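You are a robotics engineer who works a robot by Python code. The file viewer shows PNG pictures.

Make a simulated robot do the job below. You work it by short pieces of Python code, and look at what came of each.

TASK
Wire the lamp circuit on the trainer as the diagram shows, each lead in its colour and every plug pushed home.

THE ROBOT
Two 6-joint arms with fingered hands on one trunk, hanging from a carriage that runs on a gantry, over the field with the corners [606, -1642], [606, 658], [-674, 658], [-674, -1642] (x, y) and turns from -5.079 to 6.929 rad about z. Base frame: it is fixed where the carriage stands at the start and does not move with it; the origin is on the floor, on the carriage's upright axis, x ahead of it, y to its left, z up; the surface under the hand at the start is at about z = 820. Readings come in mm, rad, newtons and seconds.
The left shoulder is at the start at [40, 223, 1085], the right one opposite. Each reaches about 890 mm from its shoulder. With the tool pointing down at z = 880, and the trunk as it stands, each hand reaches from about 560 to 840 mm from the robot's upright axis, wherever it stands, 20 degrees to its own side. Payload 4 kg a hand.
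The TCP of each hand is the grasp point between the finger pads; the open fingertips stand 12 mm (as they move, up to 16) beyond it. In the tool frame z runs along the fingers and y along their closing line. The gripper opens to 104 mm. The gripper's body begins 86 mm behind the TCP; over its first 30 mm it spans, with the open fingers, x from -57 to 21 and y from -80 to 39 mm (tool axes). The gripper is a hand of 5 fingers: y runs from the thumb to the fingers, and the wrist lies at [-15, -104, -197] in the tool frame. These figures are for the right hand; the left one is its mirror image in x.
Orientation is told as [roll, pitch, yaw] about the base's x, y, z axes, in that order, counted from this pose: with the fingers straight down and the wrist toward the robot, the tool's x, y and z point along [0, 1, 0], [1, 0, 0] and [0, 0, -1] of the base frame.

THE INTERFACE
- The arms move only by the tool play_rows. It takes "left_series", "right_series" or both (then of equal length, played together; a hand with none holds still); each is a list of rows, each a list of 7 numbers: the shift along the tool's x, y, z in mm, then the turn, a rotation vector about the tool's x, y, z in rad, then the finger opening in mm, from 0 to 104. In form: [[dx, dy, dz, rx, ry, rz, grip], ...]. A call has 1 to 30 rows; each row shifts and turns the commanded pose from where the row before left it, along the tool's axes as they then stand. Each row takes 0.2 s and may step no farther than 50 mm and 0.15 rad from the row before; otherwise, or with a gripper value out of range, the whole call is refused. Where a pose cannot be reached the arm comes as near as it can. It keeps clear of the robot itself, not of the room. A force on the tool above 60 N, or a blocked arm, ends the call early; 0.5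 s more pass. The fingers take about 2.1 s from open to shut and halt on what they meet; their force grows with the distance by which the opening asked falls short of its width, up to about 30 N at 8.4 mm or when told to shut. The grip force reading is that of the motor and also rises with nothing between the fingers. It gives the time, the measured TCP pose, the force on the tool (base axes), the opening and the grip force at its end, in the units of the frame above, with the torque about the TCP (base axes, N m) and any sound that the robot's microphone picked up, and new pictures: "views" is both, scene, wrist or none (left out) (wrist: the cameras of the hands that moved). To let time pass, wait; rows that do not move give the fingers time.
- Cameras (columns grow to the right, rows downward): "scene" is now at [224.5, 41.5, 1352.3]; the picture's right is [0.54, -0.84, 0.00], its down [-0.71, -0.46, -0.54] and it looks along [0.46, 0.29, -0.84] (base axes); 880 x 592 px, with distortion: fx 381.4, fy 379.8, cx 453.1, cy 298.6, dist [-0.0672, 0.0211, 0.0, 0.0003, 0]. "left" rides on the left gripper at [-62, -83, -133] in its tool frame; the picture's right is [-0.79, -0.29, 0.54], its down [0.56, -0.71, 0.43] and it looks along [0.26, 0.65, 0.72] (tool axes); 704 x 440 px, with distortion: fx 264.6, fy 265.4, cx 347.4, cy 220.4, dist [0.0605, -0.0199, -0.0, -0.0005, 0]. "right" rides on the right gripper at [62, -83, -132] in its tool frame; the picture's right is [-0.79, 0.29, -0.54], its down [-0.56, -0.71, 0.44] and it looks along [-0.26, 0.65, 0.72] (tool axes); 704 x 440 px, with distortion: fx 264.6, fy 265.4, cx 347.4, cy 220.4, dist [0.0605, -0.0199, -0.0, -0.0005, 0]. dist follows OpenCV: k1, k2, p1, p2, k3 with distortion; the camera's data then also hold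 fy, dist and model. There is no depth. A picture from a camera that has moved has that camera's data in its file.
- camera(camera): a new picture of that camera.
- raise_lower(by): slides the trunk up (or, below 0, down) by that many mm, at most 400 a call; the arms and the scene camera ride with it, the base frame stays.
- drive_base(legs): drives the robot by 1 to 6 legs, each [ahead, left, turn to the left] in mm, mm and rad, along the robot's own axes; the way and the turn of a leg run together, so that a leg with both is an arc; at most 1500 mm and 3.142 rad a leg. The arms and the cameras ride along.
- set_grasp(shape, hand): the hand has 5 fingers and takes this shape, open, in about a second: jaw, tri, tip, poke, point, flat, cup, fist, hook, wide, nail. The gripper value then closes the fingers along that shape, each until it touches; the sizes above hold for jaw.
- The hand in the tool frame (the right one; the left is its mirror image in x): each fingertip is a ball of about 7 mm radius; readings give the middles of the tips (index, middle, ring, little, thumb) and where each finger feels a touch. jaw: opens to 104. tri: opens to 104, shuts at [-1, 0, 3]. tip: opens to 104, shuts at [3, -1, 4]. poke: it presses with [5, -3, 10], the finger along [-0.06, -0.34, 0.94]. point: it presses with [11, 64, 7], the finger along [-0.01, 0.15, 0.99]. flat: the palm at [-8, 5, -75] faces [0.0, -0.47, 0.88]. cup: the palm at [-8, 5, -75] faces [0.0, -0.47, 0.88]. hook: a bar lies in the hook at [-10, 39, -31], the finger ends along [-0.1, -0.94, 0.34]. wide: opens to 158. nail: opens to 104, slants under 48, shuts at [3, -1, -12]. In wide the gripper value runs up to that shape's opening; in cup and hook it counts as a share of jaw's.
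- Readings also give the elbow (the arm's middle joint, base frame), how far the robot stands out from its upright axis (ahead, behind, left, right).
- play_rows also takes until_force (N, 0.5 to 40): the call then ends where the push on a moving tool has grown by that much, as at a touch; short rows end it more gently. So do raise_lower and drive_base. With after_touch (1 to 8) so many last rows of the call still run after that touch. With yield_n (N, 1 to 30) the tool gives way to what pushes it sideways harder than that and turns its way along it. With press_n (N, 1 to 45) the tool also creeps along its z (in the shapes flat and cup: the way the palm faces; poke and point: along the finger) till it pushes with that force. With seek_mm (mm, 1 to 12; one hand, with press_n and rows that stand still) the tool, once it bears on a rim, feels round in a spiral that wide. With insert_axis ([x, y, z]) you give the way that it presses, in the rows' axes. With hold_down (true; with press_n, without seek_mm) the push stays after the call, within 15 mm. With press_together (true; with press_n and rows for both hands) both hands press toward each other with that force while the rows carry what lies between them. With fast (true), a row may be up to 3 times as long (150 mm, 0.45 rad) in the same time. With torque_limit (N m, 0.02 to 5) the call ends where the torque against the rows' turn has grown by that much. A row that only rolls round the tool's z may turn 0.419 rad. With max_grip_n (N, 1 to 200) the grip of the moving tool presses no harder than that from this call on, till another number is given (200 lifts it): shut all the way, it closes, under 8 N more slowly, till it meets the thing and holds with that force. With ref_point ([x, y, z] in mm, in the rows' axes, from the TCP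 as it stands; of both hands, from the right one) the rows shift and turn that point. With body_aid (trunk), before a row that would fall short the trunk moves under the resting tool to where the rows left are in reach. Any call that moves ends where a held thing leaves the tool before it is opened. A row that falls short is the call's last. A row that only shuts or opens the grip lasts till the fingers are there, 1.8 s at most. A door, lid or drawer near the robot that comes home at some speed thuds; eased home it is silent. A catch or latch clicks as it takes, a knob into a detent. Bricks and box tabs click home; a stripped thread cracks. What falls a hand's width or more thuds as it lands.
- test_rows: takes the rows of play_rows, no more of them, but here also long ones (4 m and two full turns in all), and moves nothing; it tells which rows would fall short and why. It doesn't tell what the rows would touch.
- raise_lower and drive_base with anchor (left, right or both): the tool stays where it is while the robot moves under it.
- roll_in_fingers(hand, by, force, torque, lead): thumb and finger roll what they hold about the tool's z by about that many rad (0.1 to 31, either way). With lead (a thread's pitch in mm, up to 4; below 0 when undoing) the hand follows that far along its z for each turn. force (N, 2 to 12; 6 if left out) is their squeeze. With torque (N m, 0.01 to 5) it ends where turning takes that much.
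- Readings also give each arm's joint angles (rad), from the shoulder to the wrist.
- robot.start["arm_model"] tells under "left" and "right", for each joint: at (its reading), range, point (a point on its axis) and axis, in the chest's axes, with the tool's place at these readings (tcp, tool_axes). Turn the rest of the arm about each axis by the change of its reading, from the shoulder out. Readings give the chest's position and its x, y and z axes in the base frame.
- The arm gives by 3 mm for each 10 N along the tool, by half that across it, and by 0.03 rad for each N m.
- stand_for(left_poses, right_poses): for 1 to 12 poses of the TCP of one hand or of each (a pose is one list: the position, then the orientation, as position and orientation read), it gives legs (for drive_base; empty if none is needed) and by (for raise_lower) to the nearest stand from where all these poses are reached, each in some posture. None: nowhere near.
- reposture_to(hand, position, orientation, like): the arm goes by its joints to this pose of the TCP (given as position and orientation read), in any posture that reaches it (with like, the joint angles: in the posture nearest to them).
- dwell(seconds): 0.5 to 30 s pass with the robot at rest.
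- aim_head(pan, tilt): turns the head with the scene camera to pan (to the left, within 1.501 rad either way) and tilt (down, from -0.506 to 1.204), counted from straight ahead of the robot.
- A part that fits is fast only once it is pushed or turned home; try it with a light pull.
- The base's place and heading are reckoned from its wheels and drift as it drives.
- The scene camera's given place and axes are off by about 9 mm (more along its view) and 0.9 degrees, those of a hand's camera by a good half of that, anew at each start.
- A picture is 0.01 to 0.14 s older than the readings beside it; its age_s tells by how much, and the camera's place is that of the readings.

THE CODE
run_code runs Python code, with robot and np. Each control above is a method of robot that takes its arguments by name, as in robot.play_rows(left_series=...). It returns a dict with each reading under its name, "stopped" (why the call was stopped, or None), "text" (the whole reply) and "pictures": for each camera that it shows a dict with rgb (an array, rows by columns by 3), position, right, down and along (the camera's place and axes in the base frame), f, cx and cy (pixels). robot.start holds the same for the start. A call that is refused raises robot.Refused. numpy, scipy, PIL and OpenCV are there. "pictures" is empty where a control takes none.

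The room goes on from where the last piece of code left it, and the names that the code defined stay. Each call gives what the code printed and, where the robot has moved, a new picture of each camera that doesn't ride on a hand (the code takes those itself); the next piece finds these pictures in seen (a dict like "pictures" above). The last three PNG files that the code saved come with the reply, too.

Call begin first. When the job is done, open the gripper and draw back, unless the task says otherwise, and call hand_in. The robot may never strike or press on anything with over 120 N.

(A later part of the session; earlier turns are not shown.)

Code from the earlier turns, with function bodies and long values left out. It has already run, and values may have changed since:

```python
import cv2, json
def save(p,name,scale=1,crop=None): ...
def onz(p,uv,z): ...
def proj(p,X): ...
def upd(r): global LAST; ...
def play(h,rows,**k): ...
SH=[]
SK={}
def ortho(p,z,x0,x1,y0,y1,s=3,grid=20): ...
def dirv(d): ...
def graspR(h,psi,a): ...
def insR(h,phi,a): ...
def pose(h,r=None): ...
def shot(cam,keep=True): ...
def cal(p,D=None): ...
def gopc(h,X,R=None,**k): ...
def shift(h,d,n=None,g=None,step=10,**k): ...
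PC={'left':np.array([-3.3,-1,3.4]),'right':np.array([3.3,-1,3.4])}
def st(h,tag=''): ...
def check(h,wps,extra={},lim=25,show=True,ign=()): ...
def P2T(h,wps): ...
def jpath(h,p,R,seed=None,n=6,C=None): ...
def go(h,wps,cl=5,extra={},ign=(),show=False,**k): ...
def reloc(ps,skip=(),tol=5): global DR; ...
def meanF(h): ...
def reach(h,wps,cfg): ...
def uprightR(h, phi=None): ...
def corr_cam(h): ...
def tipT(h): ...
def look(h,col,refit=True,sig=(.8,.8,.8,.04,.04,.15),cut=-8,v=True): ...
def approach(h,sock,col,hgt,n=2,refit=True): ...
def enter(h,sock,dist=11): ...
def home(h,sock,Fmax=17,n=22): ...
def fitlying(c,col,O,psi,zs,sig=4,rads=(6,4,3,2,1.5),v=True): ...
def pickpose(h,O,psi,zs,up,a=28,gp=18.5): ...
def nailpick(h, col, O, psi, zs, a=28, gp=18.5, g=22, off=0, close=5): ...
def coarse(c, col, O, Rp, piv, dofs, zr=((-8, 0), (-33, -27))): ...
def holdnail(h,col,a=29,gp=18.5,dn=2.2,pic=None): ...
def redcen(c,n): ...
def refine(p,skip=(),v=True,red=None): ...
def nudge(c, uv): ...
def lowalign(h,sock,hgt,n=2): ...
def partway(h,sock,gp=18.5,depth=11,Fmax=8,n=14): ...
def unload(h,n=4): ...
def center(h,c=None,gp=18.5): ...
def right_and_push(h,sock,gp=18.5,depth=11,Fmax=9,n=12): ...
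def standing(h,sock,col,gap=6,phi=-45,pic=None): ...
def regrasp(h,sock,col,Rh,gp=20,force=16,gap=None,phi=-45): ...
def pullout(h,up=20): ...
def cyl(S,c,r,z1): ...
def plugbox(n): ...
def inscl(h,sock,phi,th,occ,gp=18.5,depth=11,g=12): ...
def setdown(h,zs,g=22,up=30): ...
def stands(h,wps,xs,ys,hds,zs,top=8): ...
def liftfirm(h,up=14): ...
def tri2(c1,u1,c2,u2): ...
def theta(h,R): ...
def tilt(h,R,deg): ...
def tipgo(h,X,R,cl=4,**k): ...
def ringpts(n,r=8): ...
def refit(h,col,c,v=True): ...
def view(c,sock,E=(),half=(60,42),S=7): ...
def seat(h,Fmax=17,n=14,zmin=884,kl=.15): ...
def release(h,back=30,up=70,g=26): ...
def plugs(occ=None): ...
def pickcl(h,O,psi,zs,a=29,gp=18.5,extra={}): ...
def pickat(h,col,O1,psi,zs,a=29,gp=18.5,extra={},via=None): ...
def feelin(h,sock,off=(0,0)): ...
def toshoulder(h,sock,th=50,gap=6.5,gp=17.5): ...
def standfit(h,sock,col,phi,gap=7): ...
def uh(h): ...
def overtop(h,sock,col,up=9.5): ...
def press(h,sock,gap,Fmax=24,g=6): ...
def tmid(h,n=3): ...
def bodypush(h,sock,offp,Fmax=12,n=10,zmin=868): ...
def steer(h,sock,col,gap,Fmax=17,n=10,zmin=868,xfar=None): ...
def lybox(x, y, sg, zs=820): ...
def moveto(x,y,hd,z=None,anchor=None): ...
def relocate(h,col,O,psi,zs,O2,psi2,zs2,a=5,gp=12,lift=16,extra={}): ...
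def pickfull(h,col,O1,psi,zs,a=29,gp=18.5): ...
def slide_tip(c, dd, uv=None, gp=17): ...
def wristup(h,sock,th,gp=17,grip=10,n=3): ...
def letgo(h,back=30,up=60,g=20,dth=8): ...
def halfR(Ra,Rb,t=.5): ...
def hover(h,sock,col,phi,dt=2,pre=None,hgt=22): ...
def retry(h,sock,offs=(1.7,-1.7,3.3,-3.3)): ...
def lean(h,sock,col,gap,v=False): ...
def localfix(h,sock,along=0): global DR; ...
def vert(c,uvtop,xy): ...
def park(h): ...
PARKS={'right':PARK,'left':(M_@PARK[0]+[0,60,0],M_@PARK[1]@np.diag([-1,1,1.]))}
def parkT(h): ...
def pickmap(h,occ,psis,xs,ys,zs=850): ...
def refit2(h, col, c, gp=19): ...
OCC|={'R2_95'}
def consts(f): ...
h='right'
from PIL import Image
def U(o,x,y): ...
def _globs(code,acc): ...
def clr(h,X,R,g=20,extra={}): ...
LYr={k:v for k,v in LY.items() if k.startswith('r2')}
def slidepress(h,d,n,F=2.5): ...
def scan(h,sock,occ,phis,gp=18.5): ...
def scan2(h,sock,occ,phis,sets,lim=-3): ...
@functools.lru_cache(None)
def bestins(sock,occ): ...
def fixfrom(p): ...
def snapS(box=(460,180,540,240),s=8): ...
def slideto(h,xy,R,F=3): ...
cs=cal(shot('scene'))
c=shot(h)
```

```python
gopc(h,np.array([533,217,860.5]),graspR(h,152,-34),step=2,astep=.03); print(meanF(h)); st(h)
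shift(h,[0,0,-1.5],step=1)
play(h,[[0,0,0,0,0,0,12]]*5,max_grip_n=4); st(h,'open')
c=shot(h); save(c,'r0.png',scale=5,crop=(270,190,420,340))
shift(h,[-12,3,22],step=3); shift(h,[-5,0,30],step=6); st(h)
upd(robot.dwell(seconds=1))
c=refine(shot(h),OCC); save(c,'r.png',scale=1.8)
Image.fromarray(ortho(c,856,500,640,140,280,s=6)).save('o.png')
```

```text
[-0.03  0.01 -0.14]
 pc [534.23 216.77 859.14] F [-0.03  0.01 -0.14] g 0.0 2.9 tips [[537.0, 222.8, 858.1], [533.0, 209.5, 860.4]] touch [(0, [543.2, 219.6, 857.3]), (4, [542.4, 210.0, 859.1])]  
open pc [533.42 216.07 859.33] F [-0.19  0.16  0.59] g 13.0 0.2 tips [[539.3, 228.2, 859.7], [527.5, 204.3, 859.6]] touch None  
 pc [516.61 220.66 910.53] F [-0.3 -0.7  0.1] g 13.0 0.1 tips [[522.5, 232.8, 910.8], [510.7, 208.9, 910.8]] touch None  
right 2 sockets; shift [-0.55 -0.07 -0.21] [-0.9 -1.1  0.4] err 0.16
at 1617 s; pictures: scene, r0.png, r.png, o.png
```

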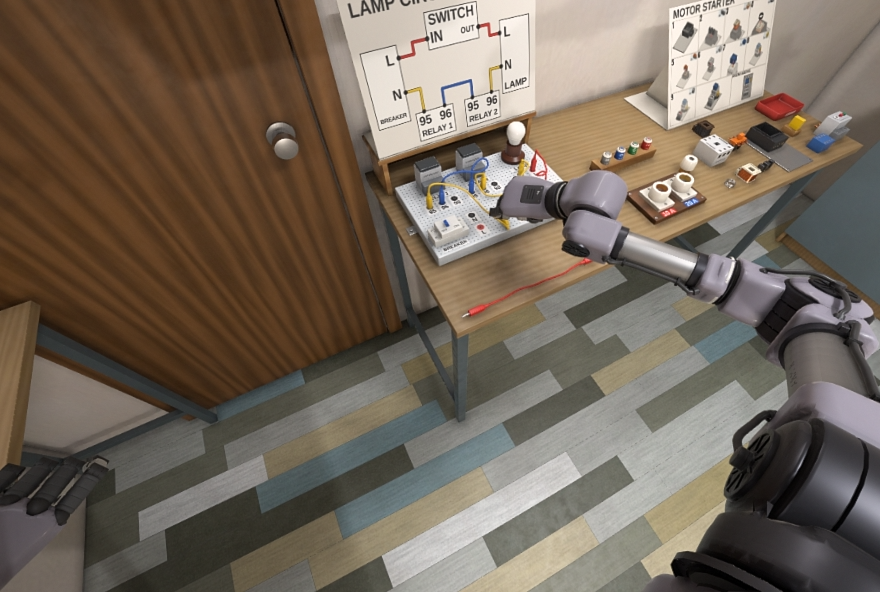

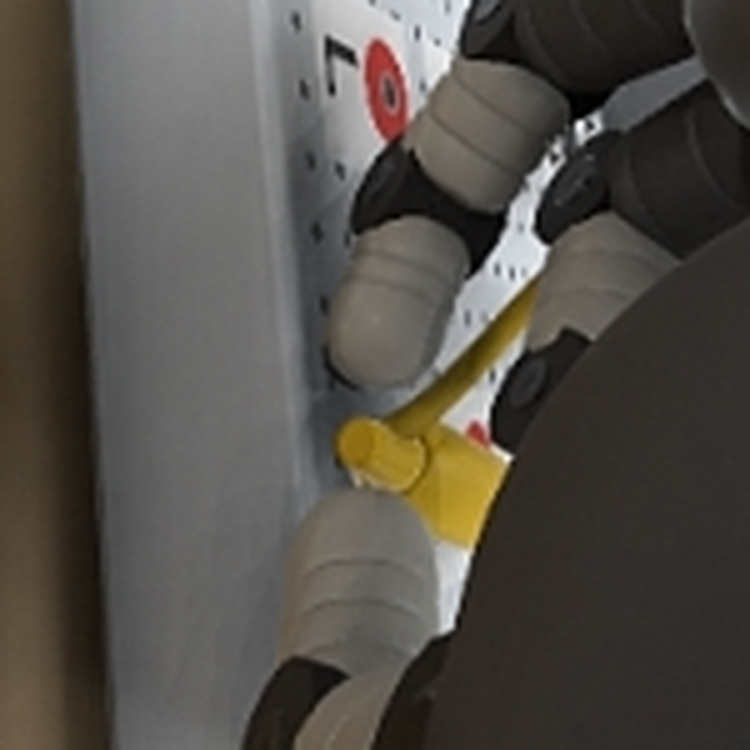

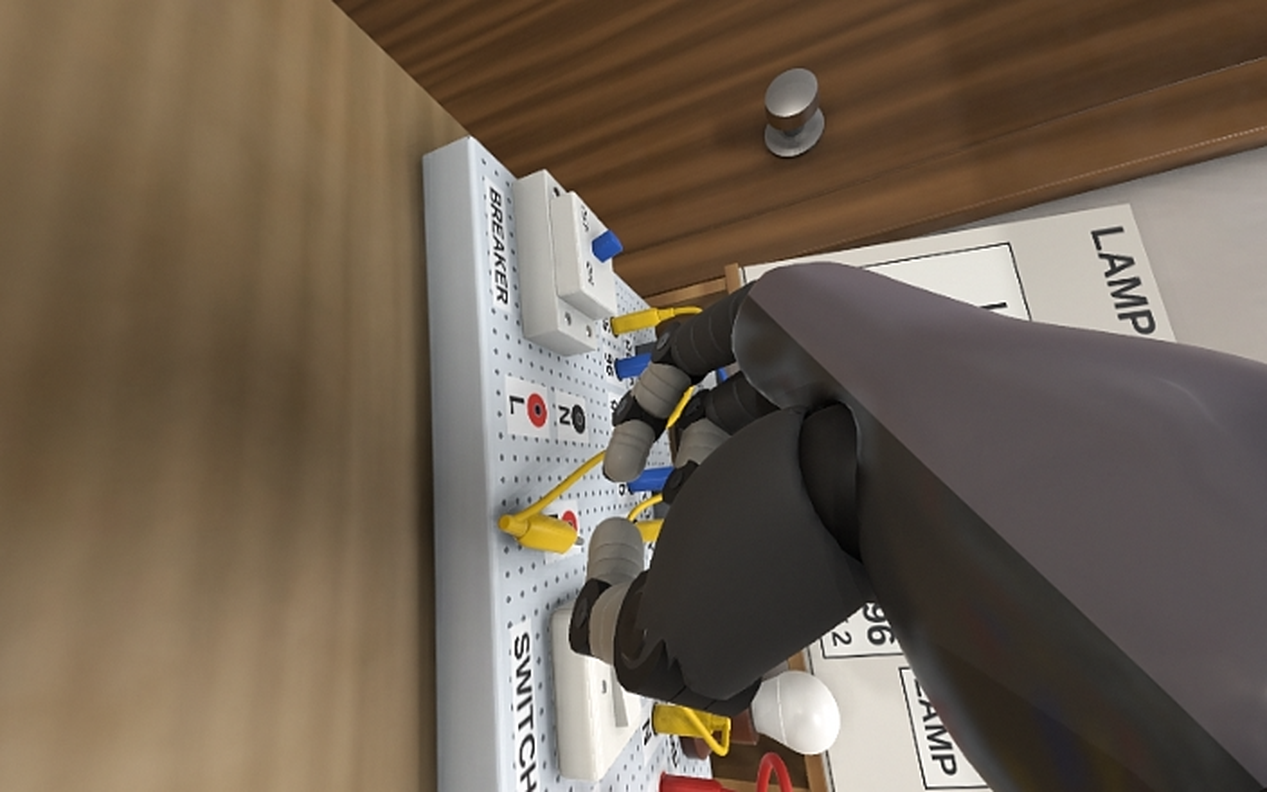

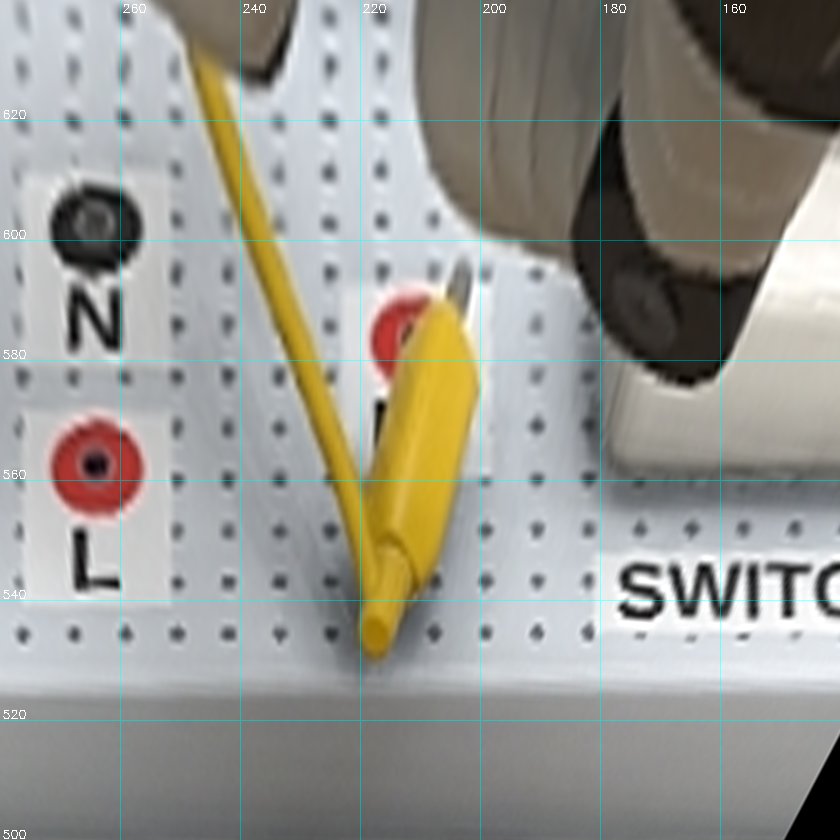

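```python
cA=c
Rv=graspR(h,100,-25)
go(h,P2T(h,[(np.array([570,270,960.]),pose(h)[1]),(np.array([600,230,1000.]),halfR(pose(h)[1],Rv,.7)),(np.array([605,160,990.]),Rv)]),cl=8,extra=plugs(),step=20,astep=.1)
upd(robot.dwell(seconds=.5))
c=refine(shot(h),OCC)
save(c,'r.png',scale=1.8)
Image.fromarray(ortho(c,856,500,640,140,280,s=6)).save('o.png')
O_,ps_=fitlying(c,'y',np.array([576,208,856.]),-12,850)[:2]
print(c['position'],cA['position'])
```

```text
right 4 sockets; shift [-0.61  0.39 -0.57] [-2.2  0.2  1.1] err 0.23
lying plug face [575.08 207.16 855.98] psi -13.5 122
[ 524.47  260.63 1066.7 ] [379.39 223.25 969.84]
at 1622 s; pictures: scene, r.png, o.png
```

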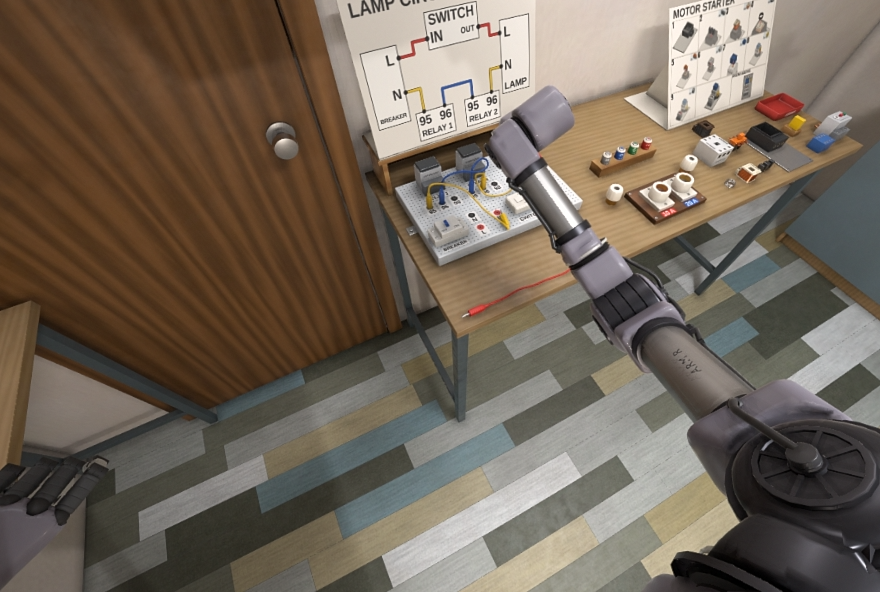

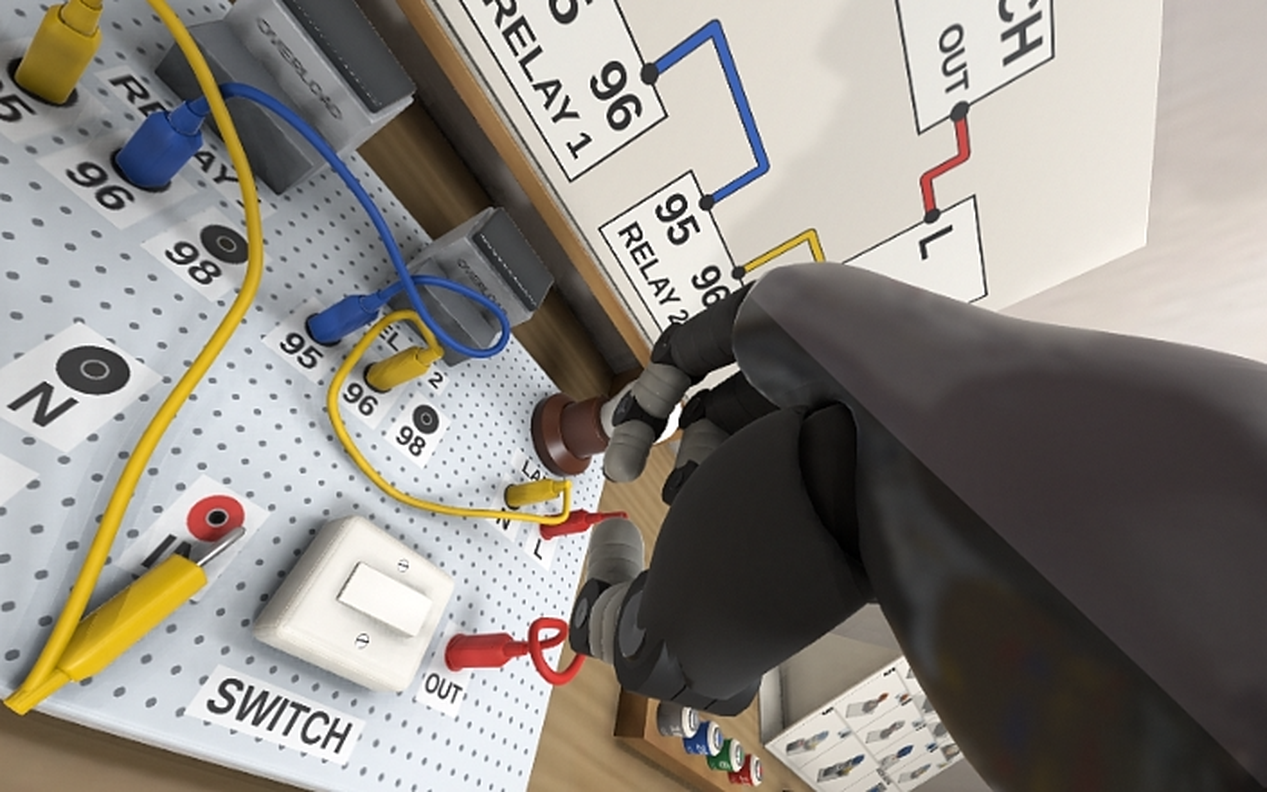

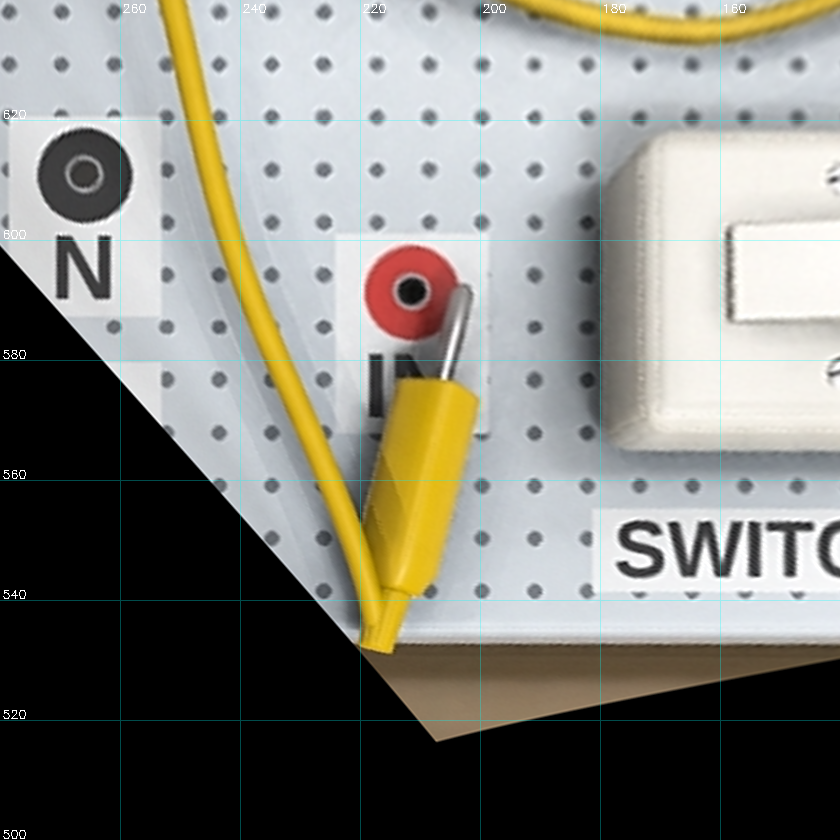

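```python
print(PARKS)
t=parkT('right'); print(t)
wps=jpath('right',t[0],t[1],n=6)
print(check('right',wps,extra=plugs()))
```

```text
{'right': (array([ 575.04, -151.79, -220.3 ]), array([[-0.64, -0.21,  0.74],
       [ 0.21,  0.88,  0.43],
       [-0.74,  0.43, -0.51]])), 'left': (array([ 575.04,  211.79, -220.3 ]), array([[ 0.64, -0.21,  0.74],
       [ 0.21, -0.88, -0.43],
       [ 0.74,  0.43, -0.51]]))}
(array([ 443.31,  606.03, 1050.  ]), array([[-0.67, -0.49,  0.56],
       [-0.01,  0.76,  0.65],
       [-0.74,  0.43, -0.51]]))
ok  m0.67 e0.000 sv0.43 [ 0.6  0.6  1.5  0.3 -1.3 -0.2] {}
ok  m0.69 e0.000 sv0.45 [ 0.5  0.5  1.6  0.5 -1.3 -0.4] {}
ok  m0.71 e0.000 sv0.45 [ 0.5  0.5  1.7  0.7 -1.3 -0.7] {}
ok  m0.67 e0.000 sv0.43 [ 0.5  0.5  1.8  1.  -1.3 -0.9] {}
ok  m0.56 e0.000 sv0.41 [ 0.4  0.4  2.   1.2 -1.3 -1.1] {}
ok  m0.45 e0.000 sv0.39 [ 0.4  0.4  2.1  1.4 -1.2 -1.4] {}
(np.True_, np.float64(38.193200928004785))
at 1622 s; pictures: none, as the robot has not moved
```

```python
go('right',wps,cl=10,extra=plugs(),step=35,astep=.12); st('right')
OY=np.array([575.1,207.2,856.]); psY=-13.5
Wp=[pickpose('left',OY,psY,850,up,29,19) for up in (0,60)]
Wi=[(np.r_[SK['N'][:2],z],insR('left',-33,th)) for th,z in ((30,940),(30,886),(38,866),(46,930))]
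stands('left',Wp+Wi,np.arange(0,200,40),np.arange(-560,-200,40),[10,15,20,25,30,35],[1215,1260,1300],top=10)
print(pickcl('left',OY,psY,850,29,19))
```

```text
pc [ 435.86  595.02 1053.48] F [-0.4  0.6  0.6] g 13.0 0.1 tips [[427.4, 605.0, 1056.8], [443.9, 585.0, 1050.7]] touch None  
(np.int64(120), np.int64(-440), 20, 1215) m [0.73 0.62 0.89 0.86 0.86 0.9 ] sv [0.53 0.52 0.3  0.25 0.28 0.38] q5 [-0.1 -0.   0.7  0.8  0.8  0.7] q6 [-1.2 -1.4 -0.6 -0.5 -0.6 -0.9]
(np.int64(40), np.int64(-400), 15, 1215) m [0.66 0.64 0.81 0.79 0.79 0.84] sv [0.52 0.54 0.3  0.24 0.27 0.38] q5 [-0.2 -0.2  0.5  0.6  0.6  0.6] q6 [-1.2 -1.4 -0.6 -0.5 -0.6 -0.8]
(np.int64(0), np.int64(-360), 10, 1215) m [0.66 0.6  0.82 0.79 0.8  0.85] sv [0.52 0.53 0.31 0.24 0.28 0.39] q5 [-0.2 -0.2  0.3  0.4  0.5  0.5] q6 [-1.3 -1.4 -0.6 -0.4 -0.5 -0.8]
(np.int64(160), np.int64(-480), 30, 1215) m [0.6  0.61 0.75 0.74 0.73 0.75] sv [0.52 0.55 0.3  0.24 0.25 0.33] q5 [-0.1 -0.1  0.8  1.   0.9  0.8] q6 [-1.1 -1.3 -0.7 -0.6 -0.7 -0.9]
(np.int64(160), np.int64(-440), 25, 1215) m [0.66 0.6  0.84 0.81 0.81 0.84] sv [0.53 0.53 0.32 0.27 0.3  0.4 ] q5 [-0.1 -0.   0.7  0.8  0.8  0.7] q6 [-1.2 -1.4 -0.7 -0.6 -0.7 -0.9]
(np.int64(120), np.int64(-440), 25, 1215) m [0.6  0.61 0.76 0.74 0.74 0.76] sv [0.52 0.55 0.32 0.26 0.28 0.38] q5 [-0.1 -0.1  0.7  0.8  0.8  0.7] q6 [-1.2 -1.4 -0.7 -0.6 -0.6 -0.9]
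(np.int64(160), np.int64(-480), 25, 1215) m [0.73 0.67 0.88 0.86 0.85 0.88] sv [0.53 0.54 0.29 0.24 0.26 0.35] q5 [-0.   0.   0.9  1.   1.   0.8] q6 [-1.2 -1.3 -0.7 -0.6 -0.7 -0.9]
(np.int64(80), np.int64(-400), 20, 1215) m [0.59 0.61 0.75 0.73 0.74 0.77] sv [0.53 0.54 0.33 0.27 0.3  0.4 ] q5 [-0.2 -0.2  0.5  0.6  0.6  0.6] q6 [-1.2 -1.4 -0.6 -0.5 -0.6 -0.9]
(np.int64(120), np.int64(-360), 15, 1260) m [0.68 0.59 0.88 0.83 0.84 0.92] sv [0.51 0.49 0.31 0.24 0.28 0.39] q5 [-0.2 -0.1  0.4  0.4  0.5  0.6] q6 [-1.2 -1.4 -0.5 -0.4 -0.5 -0.8]
(np.int64(160), np.int64(-360), 20, 1260) m [0.62 0.59 0.82 0.78 0.79 0.86] sv [0.5  0.49 0.33 0.27 0.3  0.4 ] q5 [-0.2 -0.2  0.4  0.5  0.6  0.6] q6 [-1.2 -1.4 -0.6 -0.5 -0.6 -0.9]
{'board': 0, 'sw': 9}
at 1629 s; pictures: scene
```

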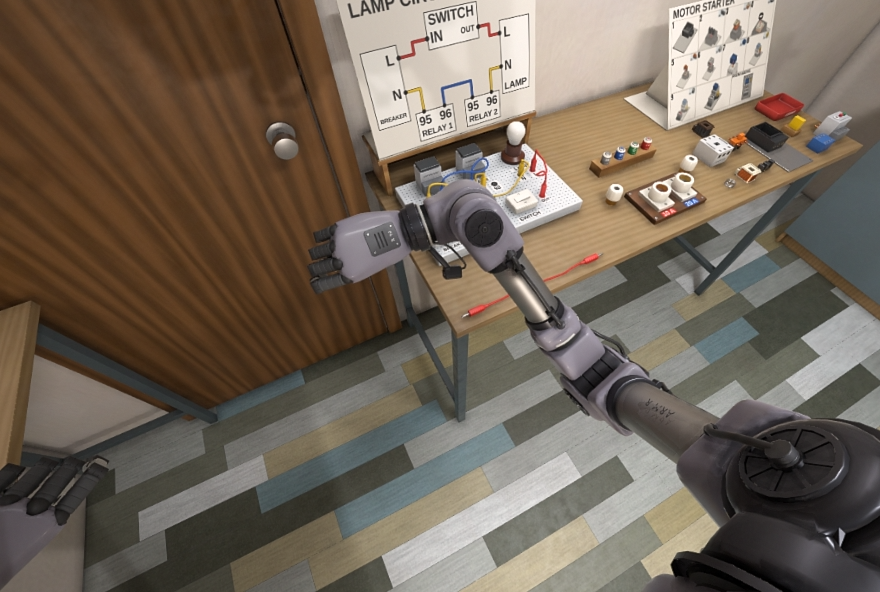

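```python
moveto(-100,-380,12,1215)
moveto(20,-380,12,1215)
upd(robot.aim_head(pan=0.6,tilt=1.0))
h='left'
cs=shot('scene'); c=shot(h); st(h); st('right')
save(cal(c),'r.png',scale=1.5)
reloc([cs,c],OCC)
```

```text
drive ok margin 9.00 {}
base [ -99.89 -383.95 1216.5 ] 11.9 None
[ -99.79 -384.05 1216.5 ]
drive ok margin 9.00 {}
base [  17.61 -379.32 1215.9 ] 12.1 None
[  17.61 -379.32 1215.9 ]
 pc [ 524.32  -49.2  1025.12] F [ 0.   0.3 -0.4] g 21.2 0.0 tips [[522.3, -66.9, 1030.5], [526.0, -31.5, 1019.7]] touch None  
 pc [ 604.89 -417.15 1052.79] F [-0.4  0.6  0.3] g 13.0 0.0 tips [[597.6, -406.3, 1056.2], [611.7, -428.0, 1049.9]] touch None  
drift [0.13 0.17] 0.0 [1, 0] res 0.0 0.0
Traceback (most recent call last):
  File "code279", line 7, in <module>
    reloc([cs,c],OCC)
    ~~~~~^^^^^^^^^^^^
  File "code47", line 25, in reloc
    assert sum(len(b) for b in obs)>=3
           ^^^^^^^^^^^^^^^^^^^^^^^^^^^
AssertionError
at 1639 s; pictures: scene, r.png
```

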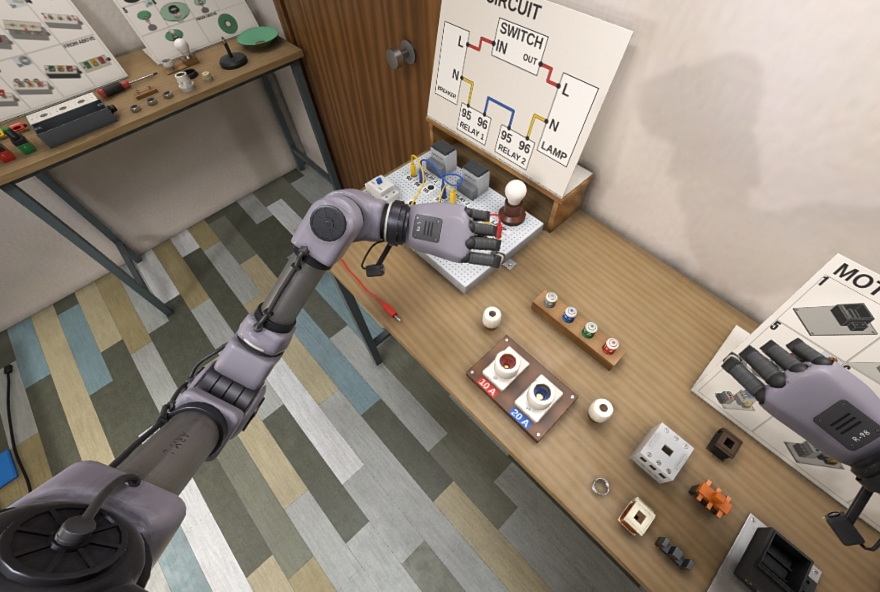

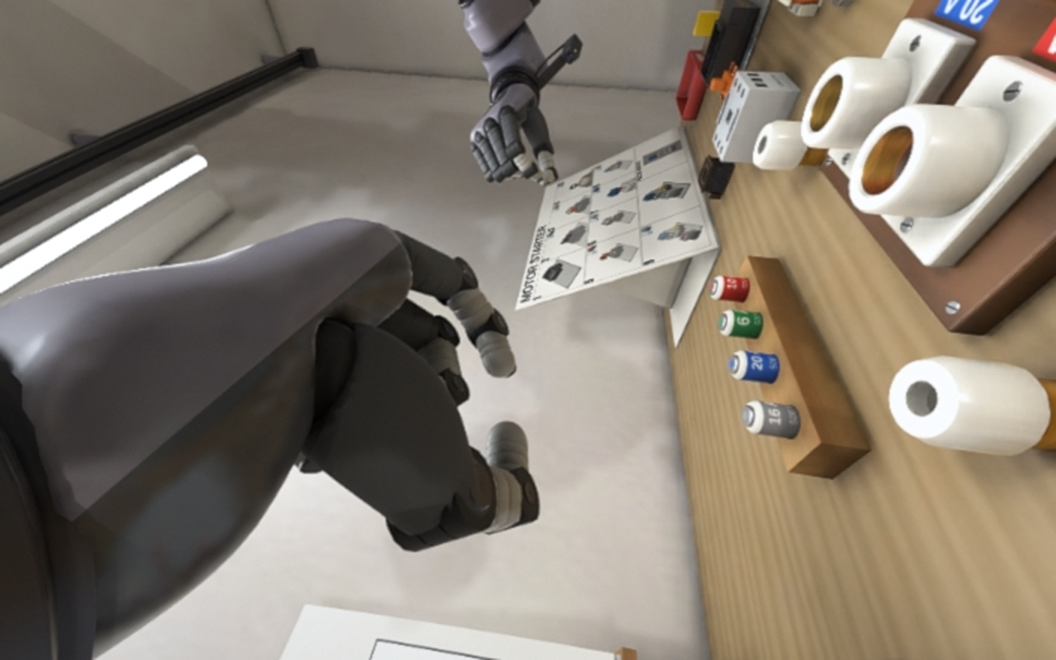

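```python
Rv=insR(h,10,68); Xv=np.array([610,270,1020.])
wps=jpath(h,Xv-Rv@PC[h],Rv,n=6)
go(h,wps,cl=15,extra=plugs(),step=35,astep=.12,show=True)
upd(robot.dwell(seconds=.5))
cs=shot('scene'); c=shot(h); st(h)
save(cal(c),'r.png',scale=1.5)
reloc([cs,c],OCC,tol=8)
```

```text
ok  m0.59 e0.000 sv0.38 [ 0.5  0.5  1.8  1.4 -1.1 -1.3] {}
ok  m0.76 e0.000 sv0.40 [ 0.6  0.5  1.6  1.1 -1.1 -1.1] {}
ok  m0.84 e0.000 sv0.43 [ 0.7  0.4  1.5  0.8 -1.2 -0.8] {}
ok  m0.80 e0.000 sv0.48 [ 0.8  0.4  1.3  0.5 -1.2 -0.6] {}
ok  m0.75 e0.000 sv0.46 [ 0.9  0.4  1.1  0.2 -1.2 -0.4] {}
ok  m0.71 e0.000 sv0.40 [ 1.   0.3  1.  -0.1 -1.2 -0.1] {}
 pc [ 609.78  268.59 1017.64] F [-0.42  0.18  0.04] g 21.2 0.1 tips [[628.0, 272.5, 1018.1], [591.7, 264.5, 1017.3]] touch None  
drift [ 0.5  -0.31] 0.02 [2, 4] res 0.3 0.1
at 1646 s; pictures: scene, r.png
```

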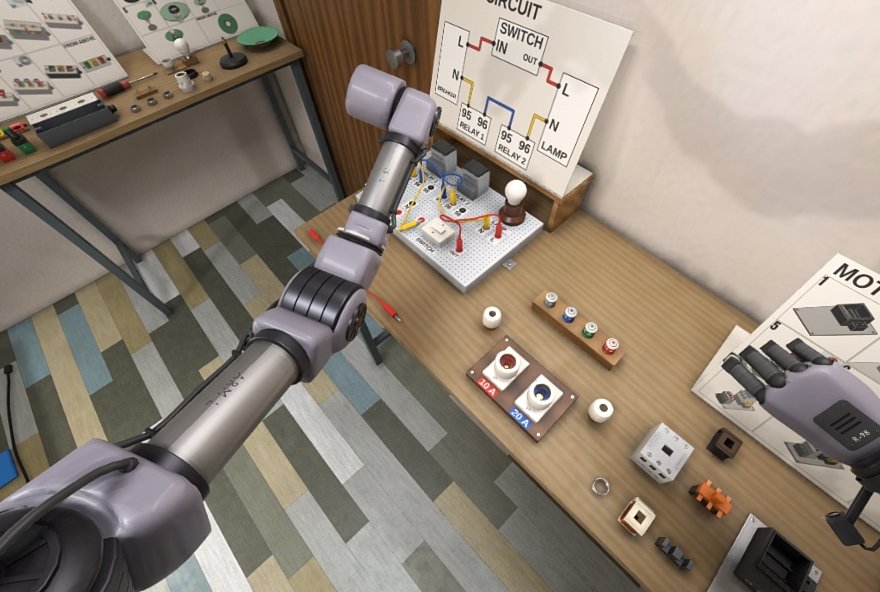

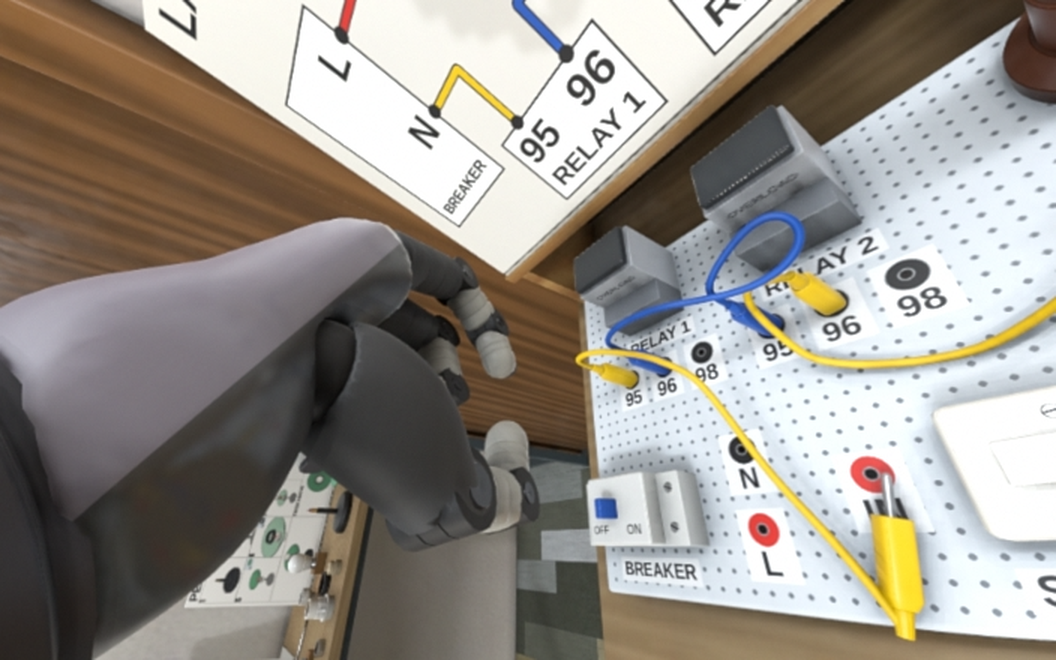

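```python
cL=refine(shot(h),OCC)
iR=[i for i in range(len(SH)-1,len(SH)-20,-1) if abs(SH[i]['position'][2]-1066)<4 and abs(SH[i]['position'][0]-524)<6][0]
cR=refine(SH[iR],OCC)
curveR=np.array([(40,672),(62,637),(80,600),(100,550),(122,495),(150,440),(185,390),(222,338),(248,290),(254,240),(245,190),(225,130),(205,80),(185,40)])/1.8
from scipy.interpolate import interp1d
tt=np.linspace(0,len(curveR)-1,600); cv_=interp1d(np.arange(len(curveR)),curveR,axis=0,kind='cubic')(tt)
CORD=[]
for uv in [(888,607),(870,585),(850,562),(830,540),(808,515),(785,490),(762,463),(740,435),(718,403),(695,378),(665,362)]:
    zs_=np.arange(852,960,.5); Pn=np.array([onz(cL,np.array(uv)/1.5,z).ravel() for z in zs_])
    q_=proj(cR,Pn); dmin=np.linalg.norm(q_[:,None]-cv_[None],axis=2).min(1); k=dmin.argmin(); P=Pn[k]; CORD.append(P)
    rel=P-OY; print(np.round(P),round(dmin[k],1),'gp %.0f lat %.0f'%(-rel@dirv(psY),rel@dirv(psY+90)))
```

```text
left 4 sockets; shift [0.4  0.03 0.54] [-0.   0.2  0.4] err 0.06
right 2 sockets; shift [ 0.08  0.03 -1.33] [-0.5 -1.3  0.6] err 0.1
[543. 211. 884.] 1.3 gp 32 lat -4
[550. 213. 886.] 0.1 gp 26 lat 0
[557. 216. 888.] 0.4 gp 20 lat 5
[565. 220. 890.] 0.4 gp 13 lat 10
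[574. 225. 892.] 0.2 gp 5 lat 17
[584. 230. 894.] 0.4 gp -3 lat 24
[595. 234. 898.] 0.4 gp -13 lat 31
[608. 238. 903.] 0.3 gp -25 lat 38
[624. 242. 907.] 0.3 gp -39 lat 46
[639. 249. 912.] 0.2 gp -52 lat 55
[650. 261. 918.] 0.2 gp -61 lat 70
at 1646 s; pictures: none, as the robot has not moved
```

```python
for i in range(len(SH)-1,len(SH)-16,-1): print(i,np.round(SH[i]['position']),end=' | ')
cand=[i for i in range(len(SH)-1,len(SH)-20,-1) if abs(SH[i]['position'][2]-1066)<12 and abs(SH[i]['position'][0]-524)<12 and abs(SH[i]['position'][1]-260)<12]
print(cand); cR=refine(SH[cand[0]],OCC)
CORD=[]
for uv in [(888,607),(870,585),(850,562),(830,540),(808,515),(785,490),(762,463),(740,435),(718,403),(695,378),(665,362)]:
    zs_=np.arange(852,960,.5); Pn=np.array([onz(cL,np.array(uv)/1.5,z).ravel() for z in zs_])
    q_=proj(cR,Pn); dmin=np.linalg.norm(q_[:,None]-cv_[None],axis=2).min(1); k=dmin.argmin(); P=Pn[k]; CORD.append(P)
    rel=P-OY; print(np.round(P),round(dmin[k],1),'gp %.0f lat %.0f'%(-rel@dirv(psY),rel@dirv(psY+90)))
```

```text
486 [ 560.  145. 1100.] | 485 [ 560.  145. 1100.] | 484 [ 226. -288. 1483.] | 483 [ 393.   38. 1010.] | 482 [ 226. -288. 1483.] | 481 [ 515.  266. 1064.] | 480 [370. 219. 967.] | 479 [385. 215. 914.] | 478 [405. 170. 916.] | 477 [  69.  581. 1483.] | 476 [  69.  581. 1483.] | 475 [404. 170. 916.] | 474 [415. 160. 915.] | 473 [412. 161. 929.] | 472 [ 520.  255. 1064.] | [481, 472]
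right 4 sockets; shift [-0.61  0.39 -0.57] [-2.2  0.2  1.1] err 0.23
[541. 219. 860.] 0.1 gp 36 lat 4
[549. 222. 862.] 0.2 gp 29 lat 8
[557. 225. 864.] 0.3 gp 22 lat 13
[565. 229. 866.] 0.2 gp 15 lat 19
[576. 234. 868.] 0.3 gp 6 lat 27
[587. 240. 871.] 0.4 gp -4 lat 34
[599. 245. 876.] 0.3 gp -15 lat 42
[613. 249. 882.] 0.3 gp -28 lat 49
[631. 254. 886.] 0.3 gp -44 lat 58
[647. 261. 891.] 0.1 gp -58 lat 69
[660. 274. 898.] 0.3 gp -67 lat 85
at 1646 s; pictures: none, as the robot has not moved
```

```python
def ppose(O,ps,gp,z,dyaw,a=29):
    return (np.r_[(O-gp*dirv(ps))[:2],z],graspR(h,ps+dyaw,a))
for gp_,z,dy in ((15,875,-25),(15,858,-25),(17,858,-12),(19,858,0)):
    X,R=ppose(OY,psY,gp_,z,dy); print(gp_,z,dy,clr(h,X,R,22))
Ra=pose(h)[1]; X,R=ppose(OY,psY,15,890,-25)
wp=[(np.array([575,235,990.]),halfR(Ra,R,.6)),(X+[0,0,50],R),(X,R)]
go(h,P2T(h,wp),cl=4,extra={**plugs(),**LYr},step=15,astep=.1,show=True)
upd(robot.dwell(seconds=.5)); st(h)
c=refine(shot(h),OCC); save(c,'r.png',scale=1.8)
out=fitlying(c,'y',OY,psY,850); print(len(out))
```

```text
15 875 -25 {'board': 18, 'sw': 19}
15 858 -25 {'board': 1, 'sw': 18}
17 858 -12 {'board': 1, 'sw': 14}
19 858 0 {'board': 1, 'sw': 9, 'rocker': 23}
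ok  m0.60 e0.000 sv0.42 [ 0.8  0.4  1.3  0.1 -1.4  0.5] {}
ok  m0.61 e0.000 sv0.50 [ 0.6  0.4  1.5  0.2 -1.3  1. ] {}
ok  m0.73 e0.000 sv0.53 [ 0.5  0.4  1.4  0.2 -1.2  1. ] {}
 pc [560.05 210.11 890.45] F [-0.01  0.04 -0.12] g 21.2 0.0 tips [[570.9, 225.2, 890.2], [549.2, 195.0, 891.0]] touch None  
left 3 sockets; shift [-0.23 -0.1  -0.55] [ 1.3  0.4 -0.3] err 0.08
lying plug face [575.11 207.19 855.96] psi -15.1 56
4
at 1651 s; pictures: scene, r.png
```

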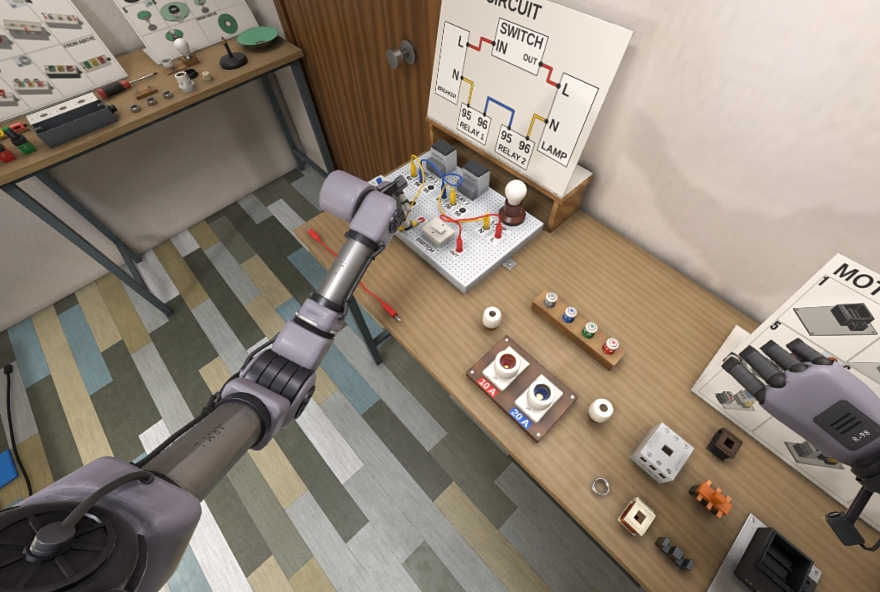

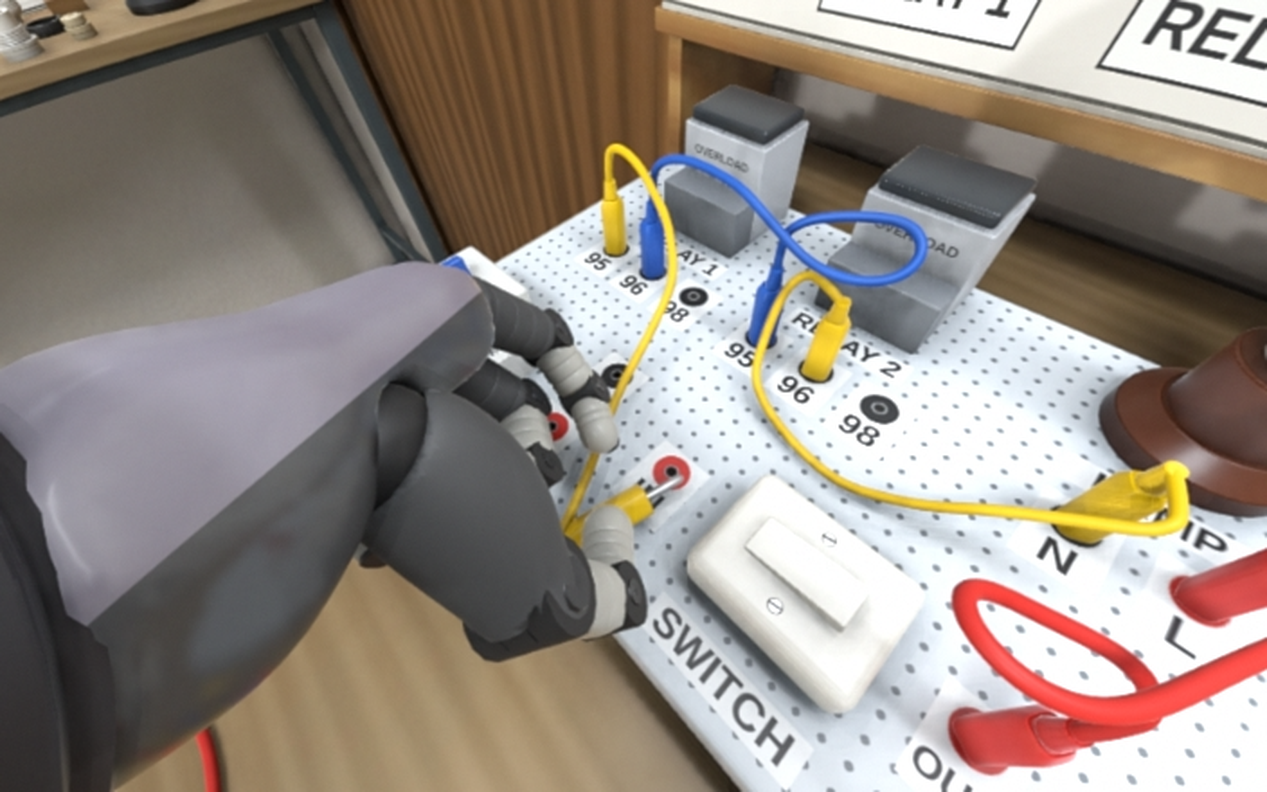

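```python
psY=-14.2
def cropL(S=5,b=(270,190,440,330)):
    p=shot(h); im=np.asarray(p['rgb'])[b[1]:b[3],b[0]:b[2]]
    return cv2.resize(im,None,fx=S,fy=S,interpolation=cv2.INTER_CUBIC)
shift(h,[0.6,0.8,-20],step=3,until_force=2.5); st(h); i1=cropL()
shift(h,[0,0,-14],step=1,until_force=2); st(h); i2=cropL()
Image.fromarray(np.hstack([i1,i2])).save('m.png')
```

```text
pc [559.85 211.61 870.65] F [-0.2 -0.6 -0.3] g 21.2 0.1 tips [[570.7, 226.7, 870.4], [549.0, 196.5, 871.2]] touch None  
 pc [560.54 211.49 858.75] F [ 0.8 -0.4  0.9] g 20.3 0.0 tips [[570.9, 226.2, 858.7], [550.9, 197.6, 859.2]] touch None stopped in row 14 (left hand): the force on the tool changed by as much as was asked; the commanded pose now lies on the row's line, as far along as the tool got
at 1656 s; pictures: scene, m.png
```

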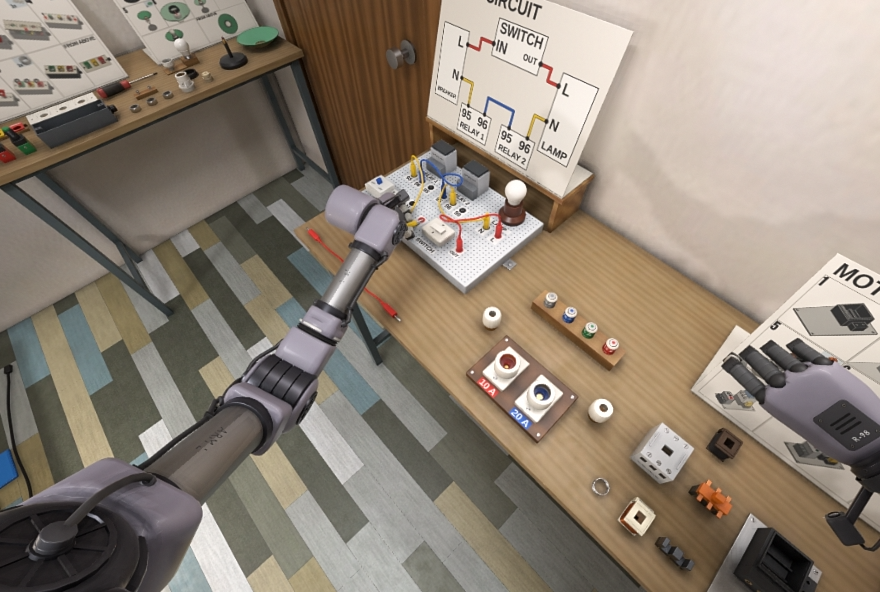

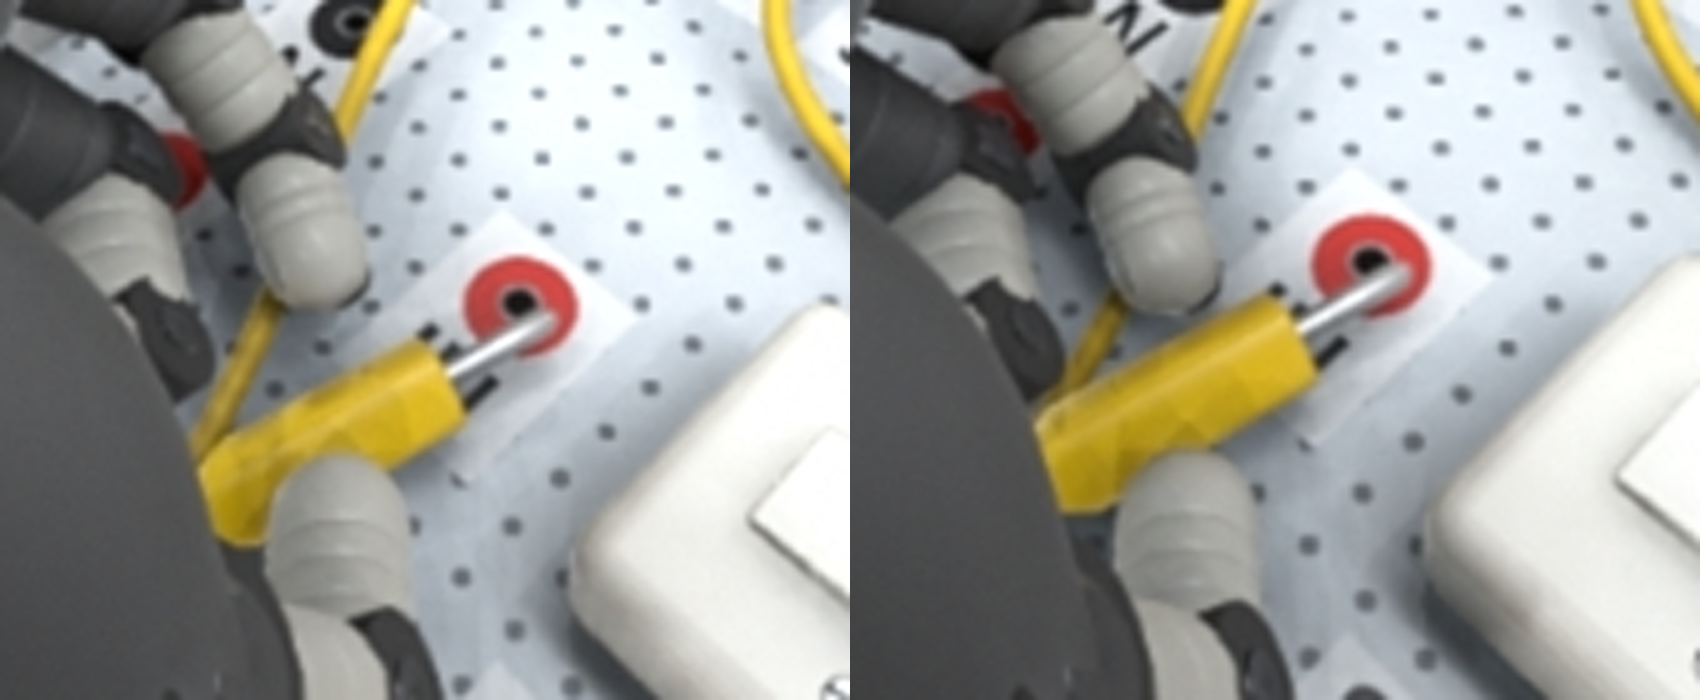

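```python
shift(h,[0,0,1.2],step=1)
ims=[]
for gp_,dy in ((17.5,-12),(20,0)):
    X,R=ppose(OY,psY,gp_,859.8,dy)
    gopc(h,X,R,g=19,step=1.5,astep=.03,until_force=4); st(h); ims.append(cropL())
Image.fromarray(np.hstack(ims)).save('m.png')
c=refine(shot(h),OCC); O2_,ps2_=fitlying(c,'y',OY,psY,850)[:2]
```

```text
pc [558.98 212.13 859.26] F [ 0.2 -0.5  0.4] g 19.6 0.1 tips [[565.9, 228.7, 859.1], [552.1, 197.1, 859.7]] touch None  
 pc [554.35 211.76 860.46] F [-0.7  0.7  0.4] g 20.2 0.0 tips [[557.9, 229.4, 860.4], [550.5, 195.7, 860.9]] touch None  
left 4 sockets; shift [ 0.02 -0.53 -0.05] [ 1.2  0.3 -0.9] err 0.04
lying plug face [574.97 212.72 856.6 ] psi 1.3 59
at 1661 s; pictures: scene, m.png
```

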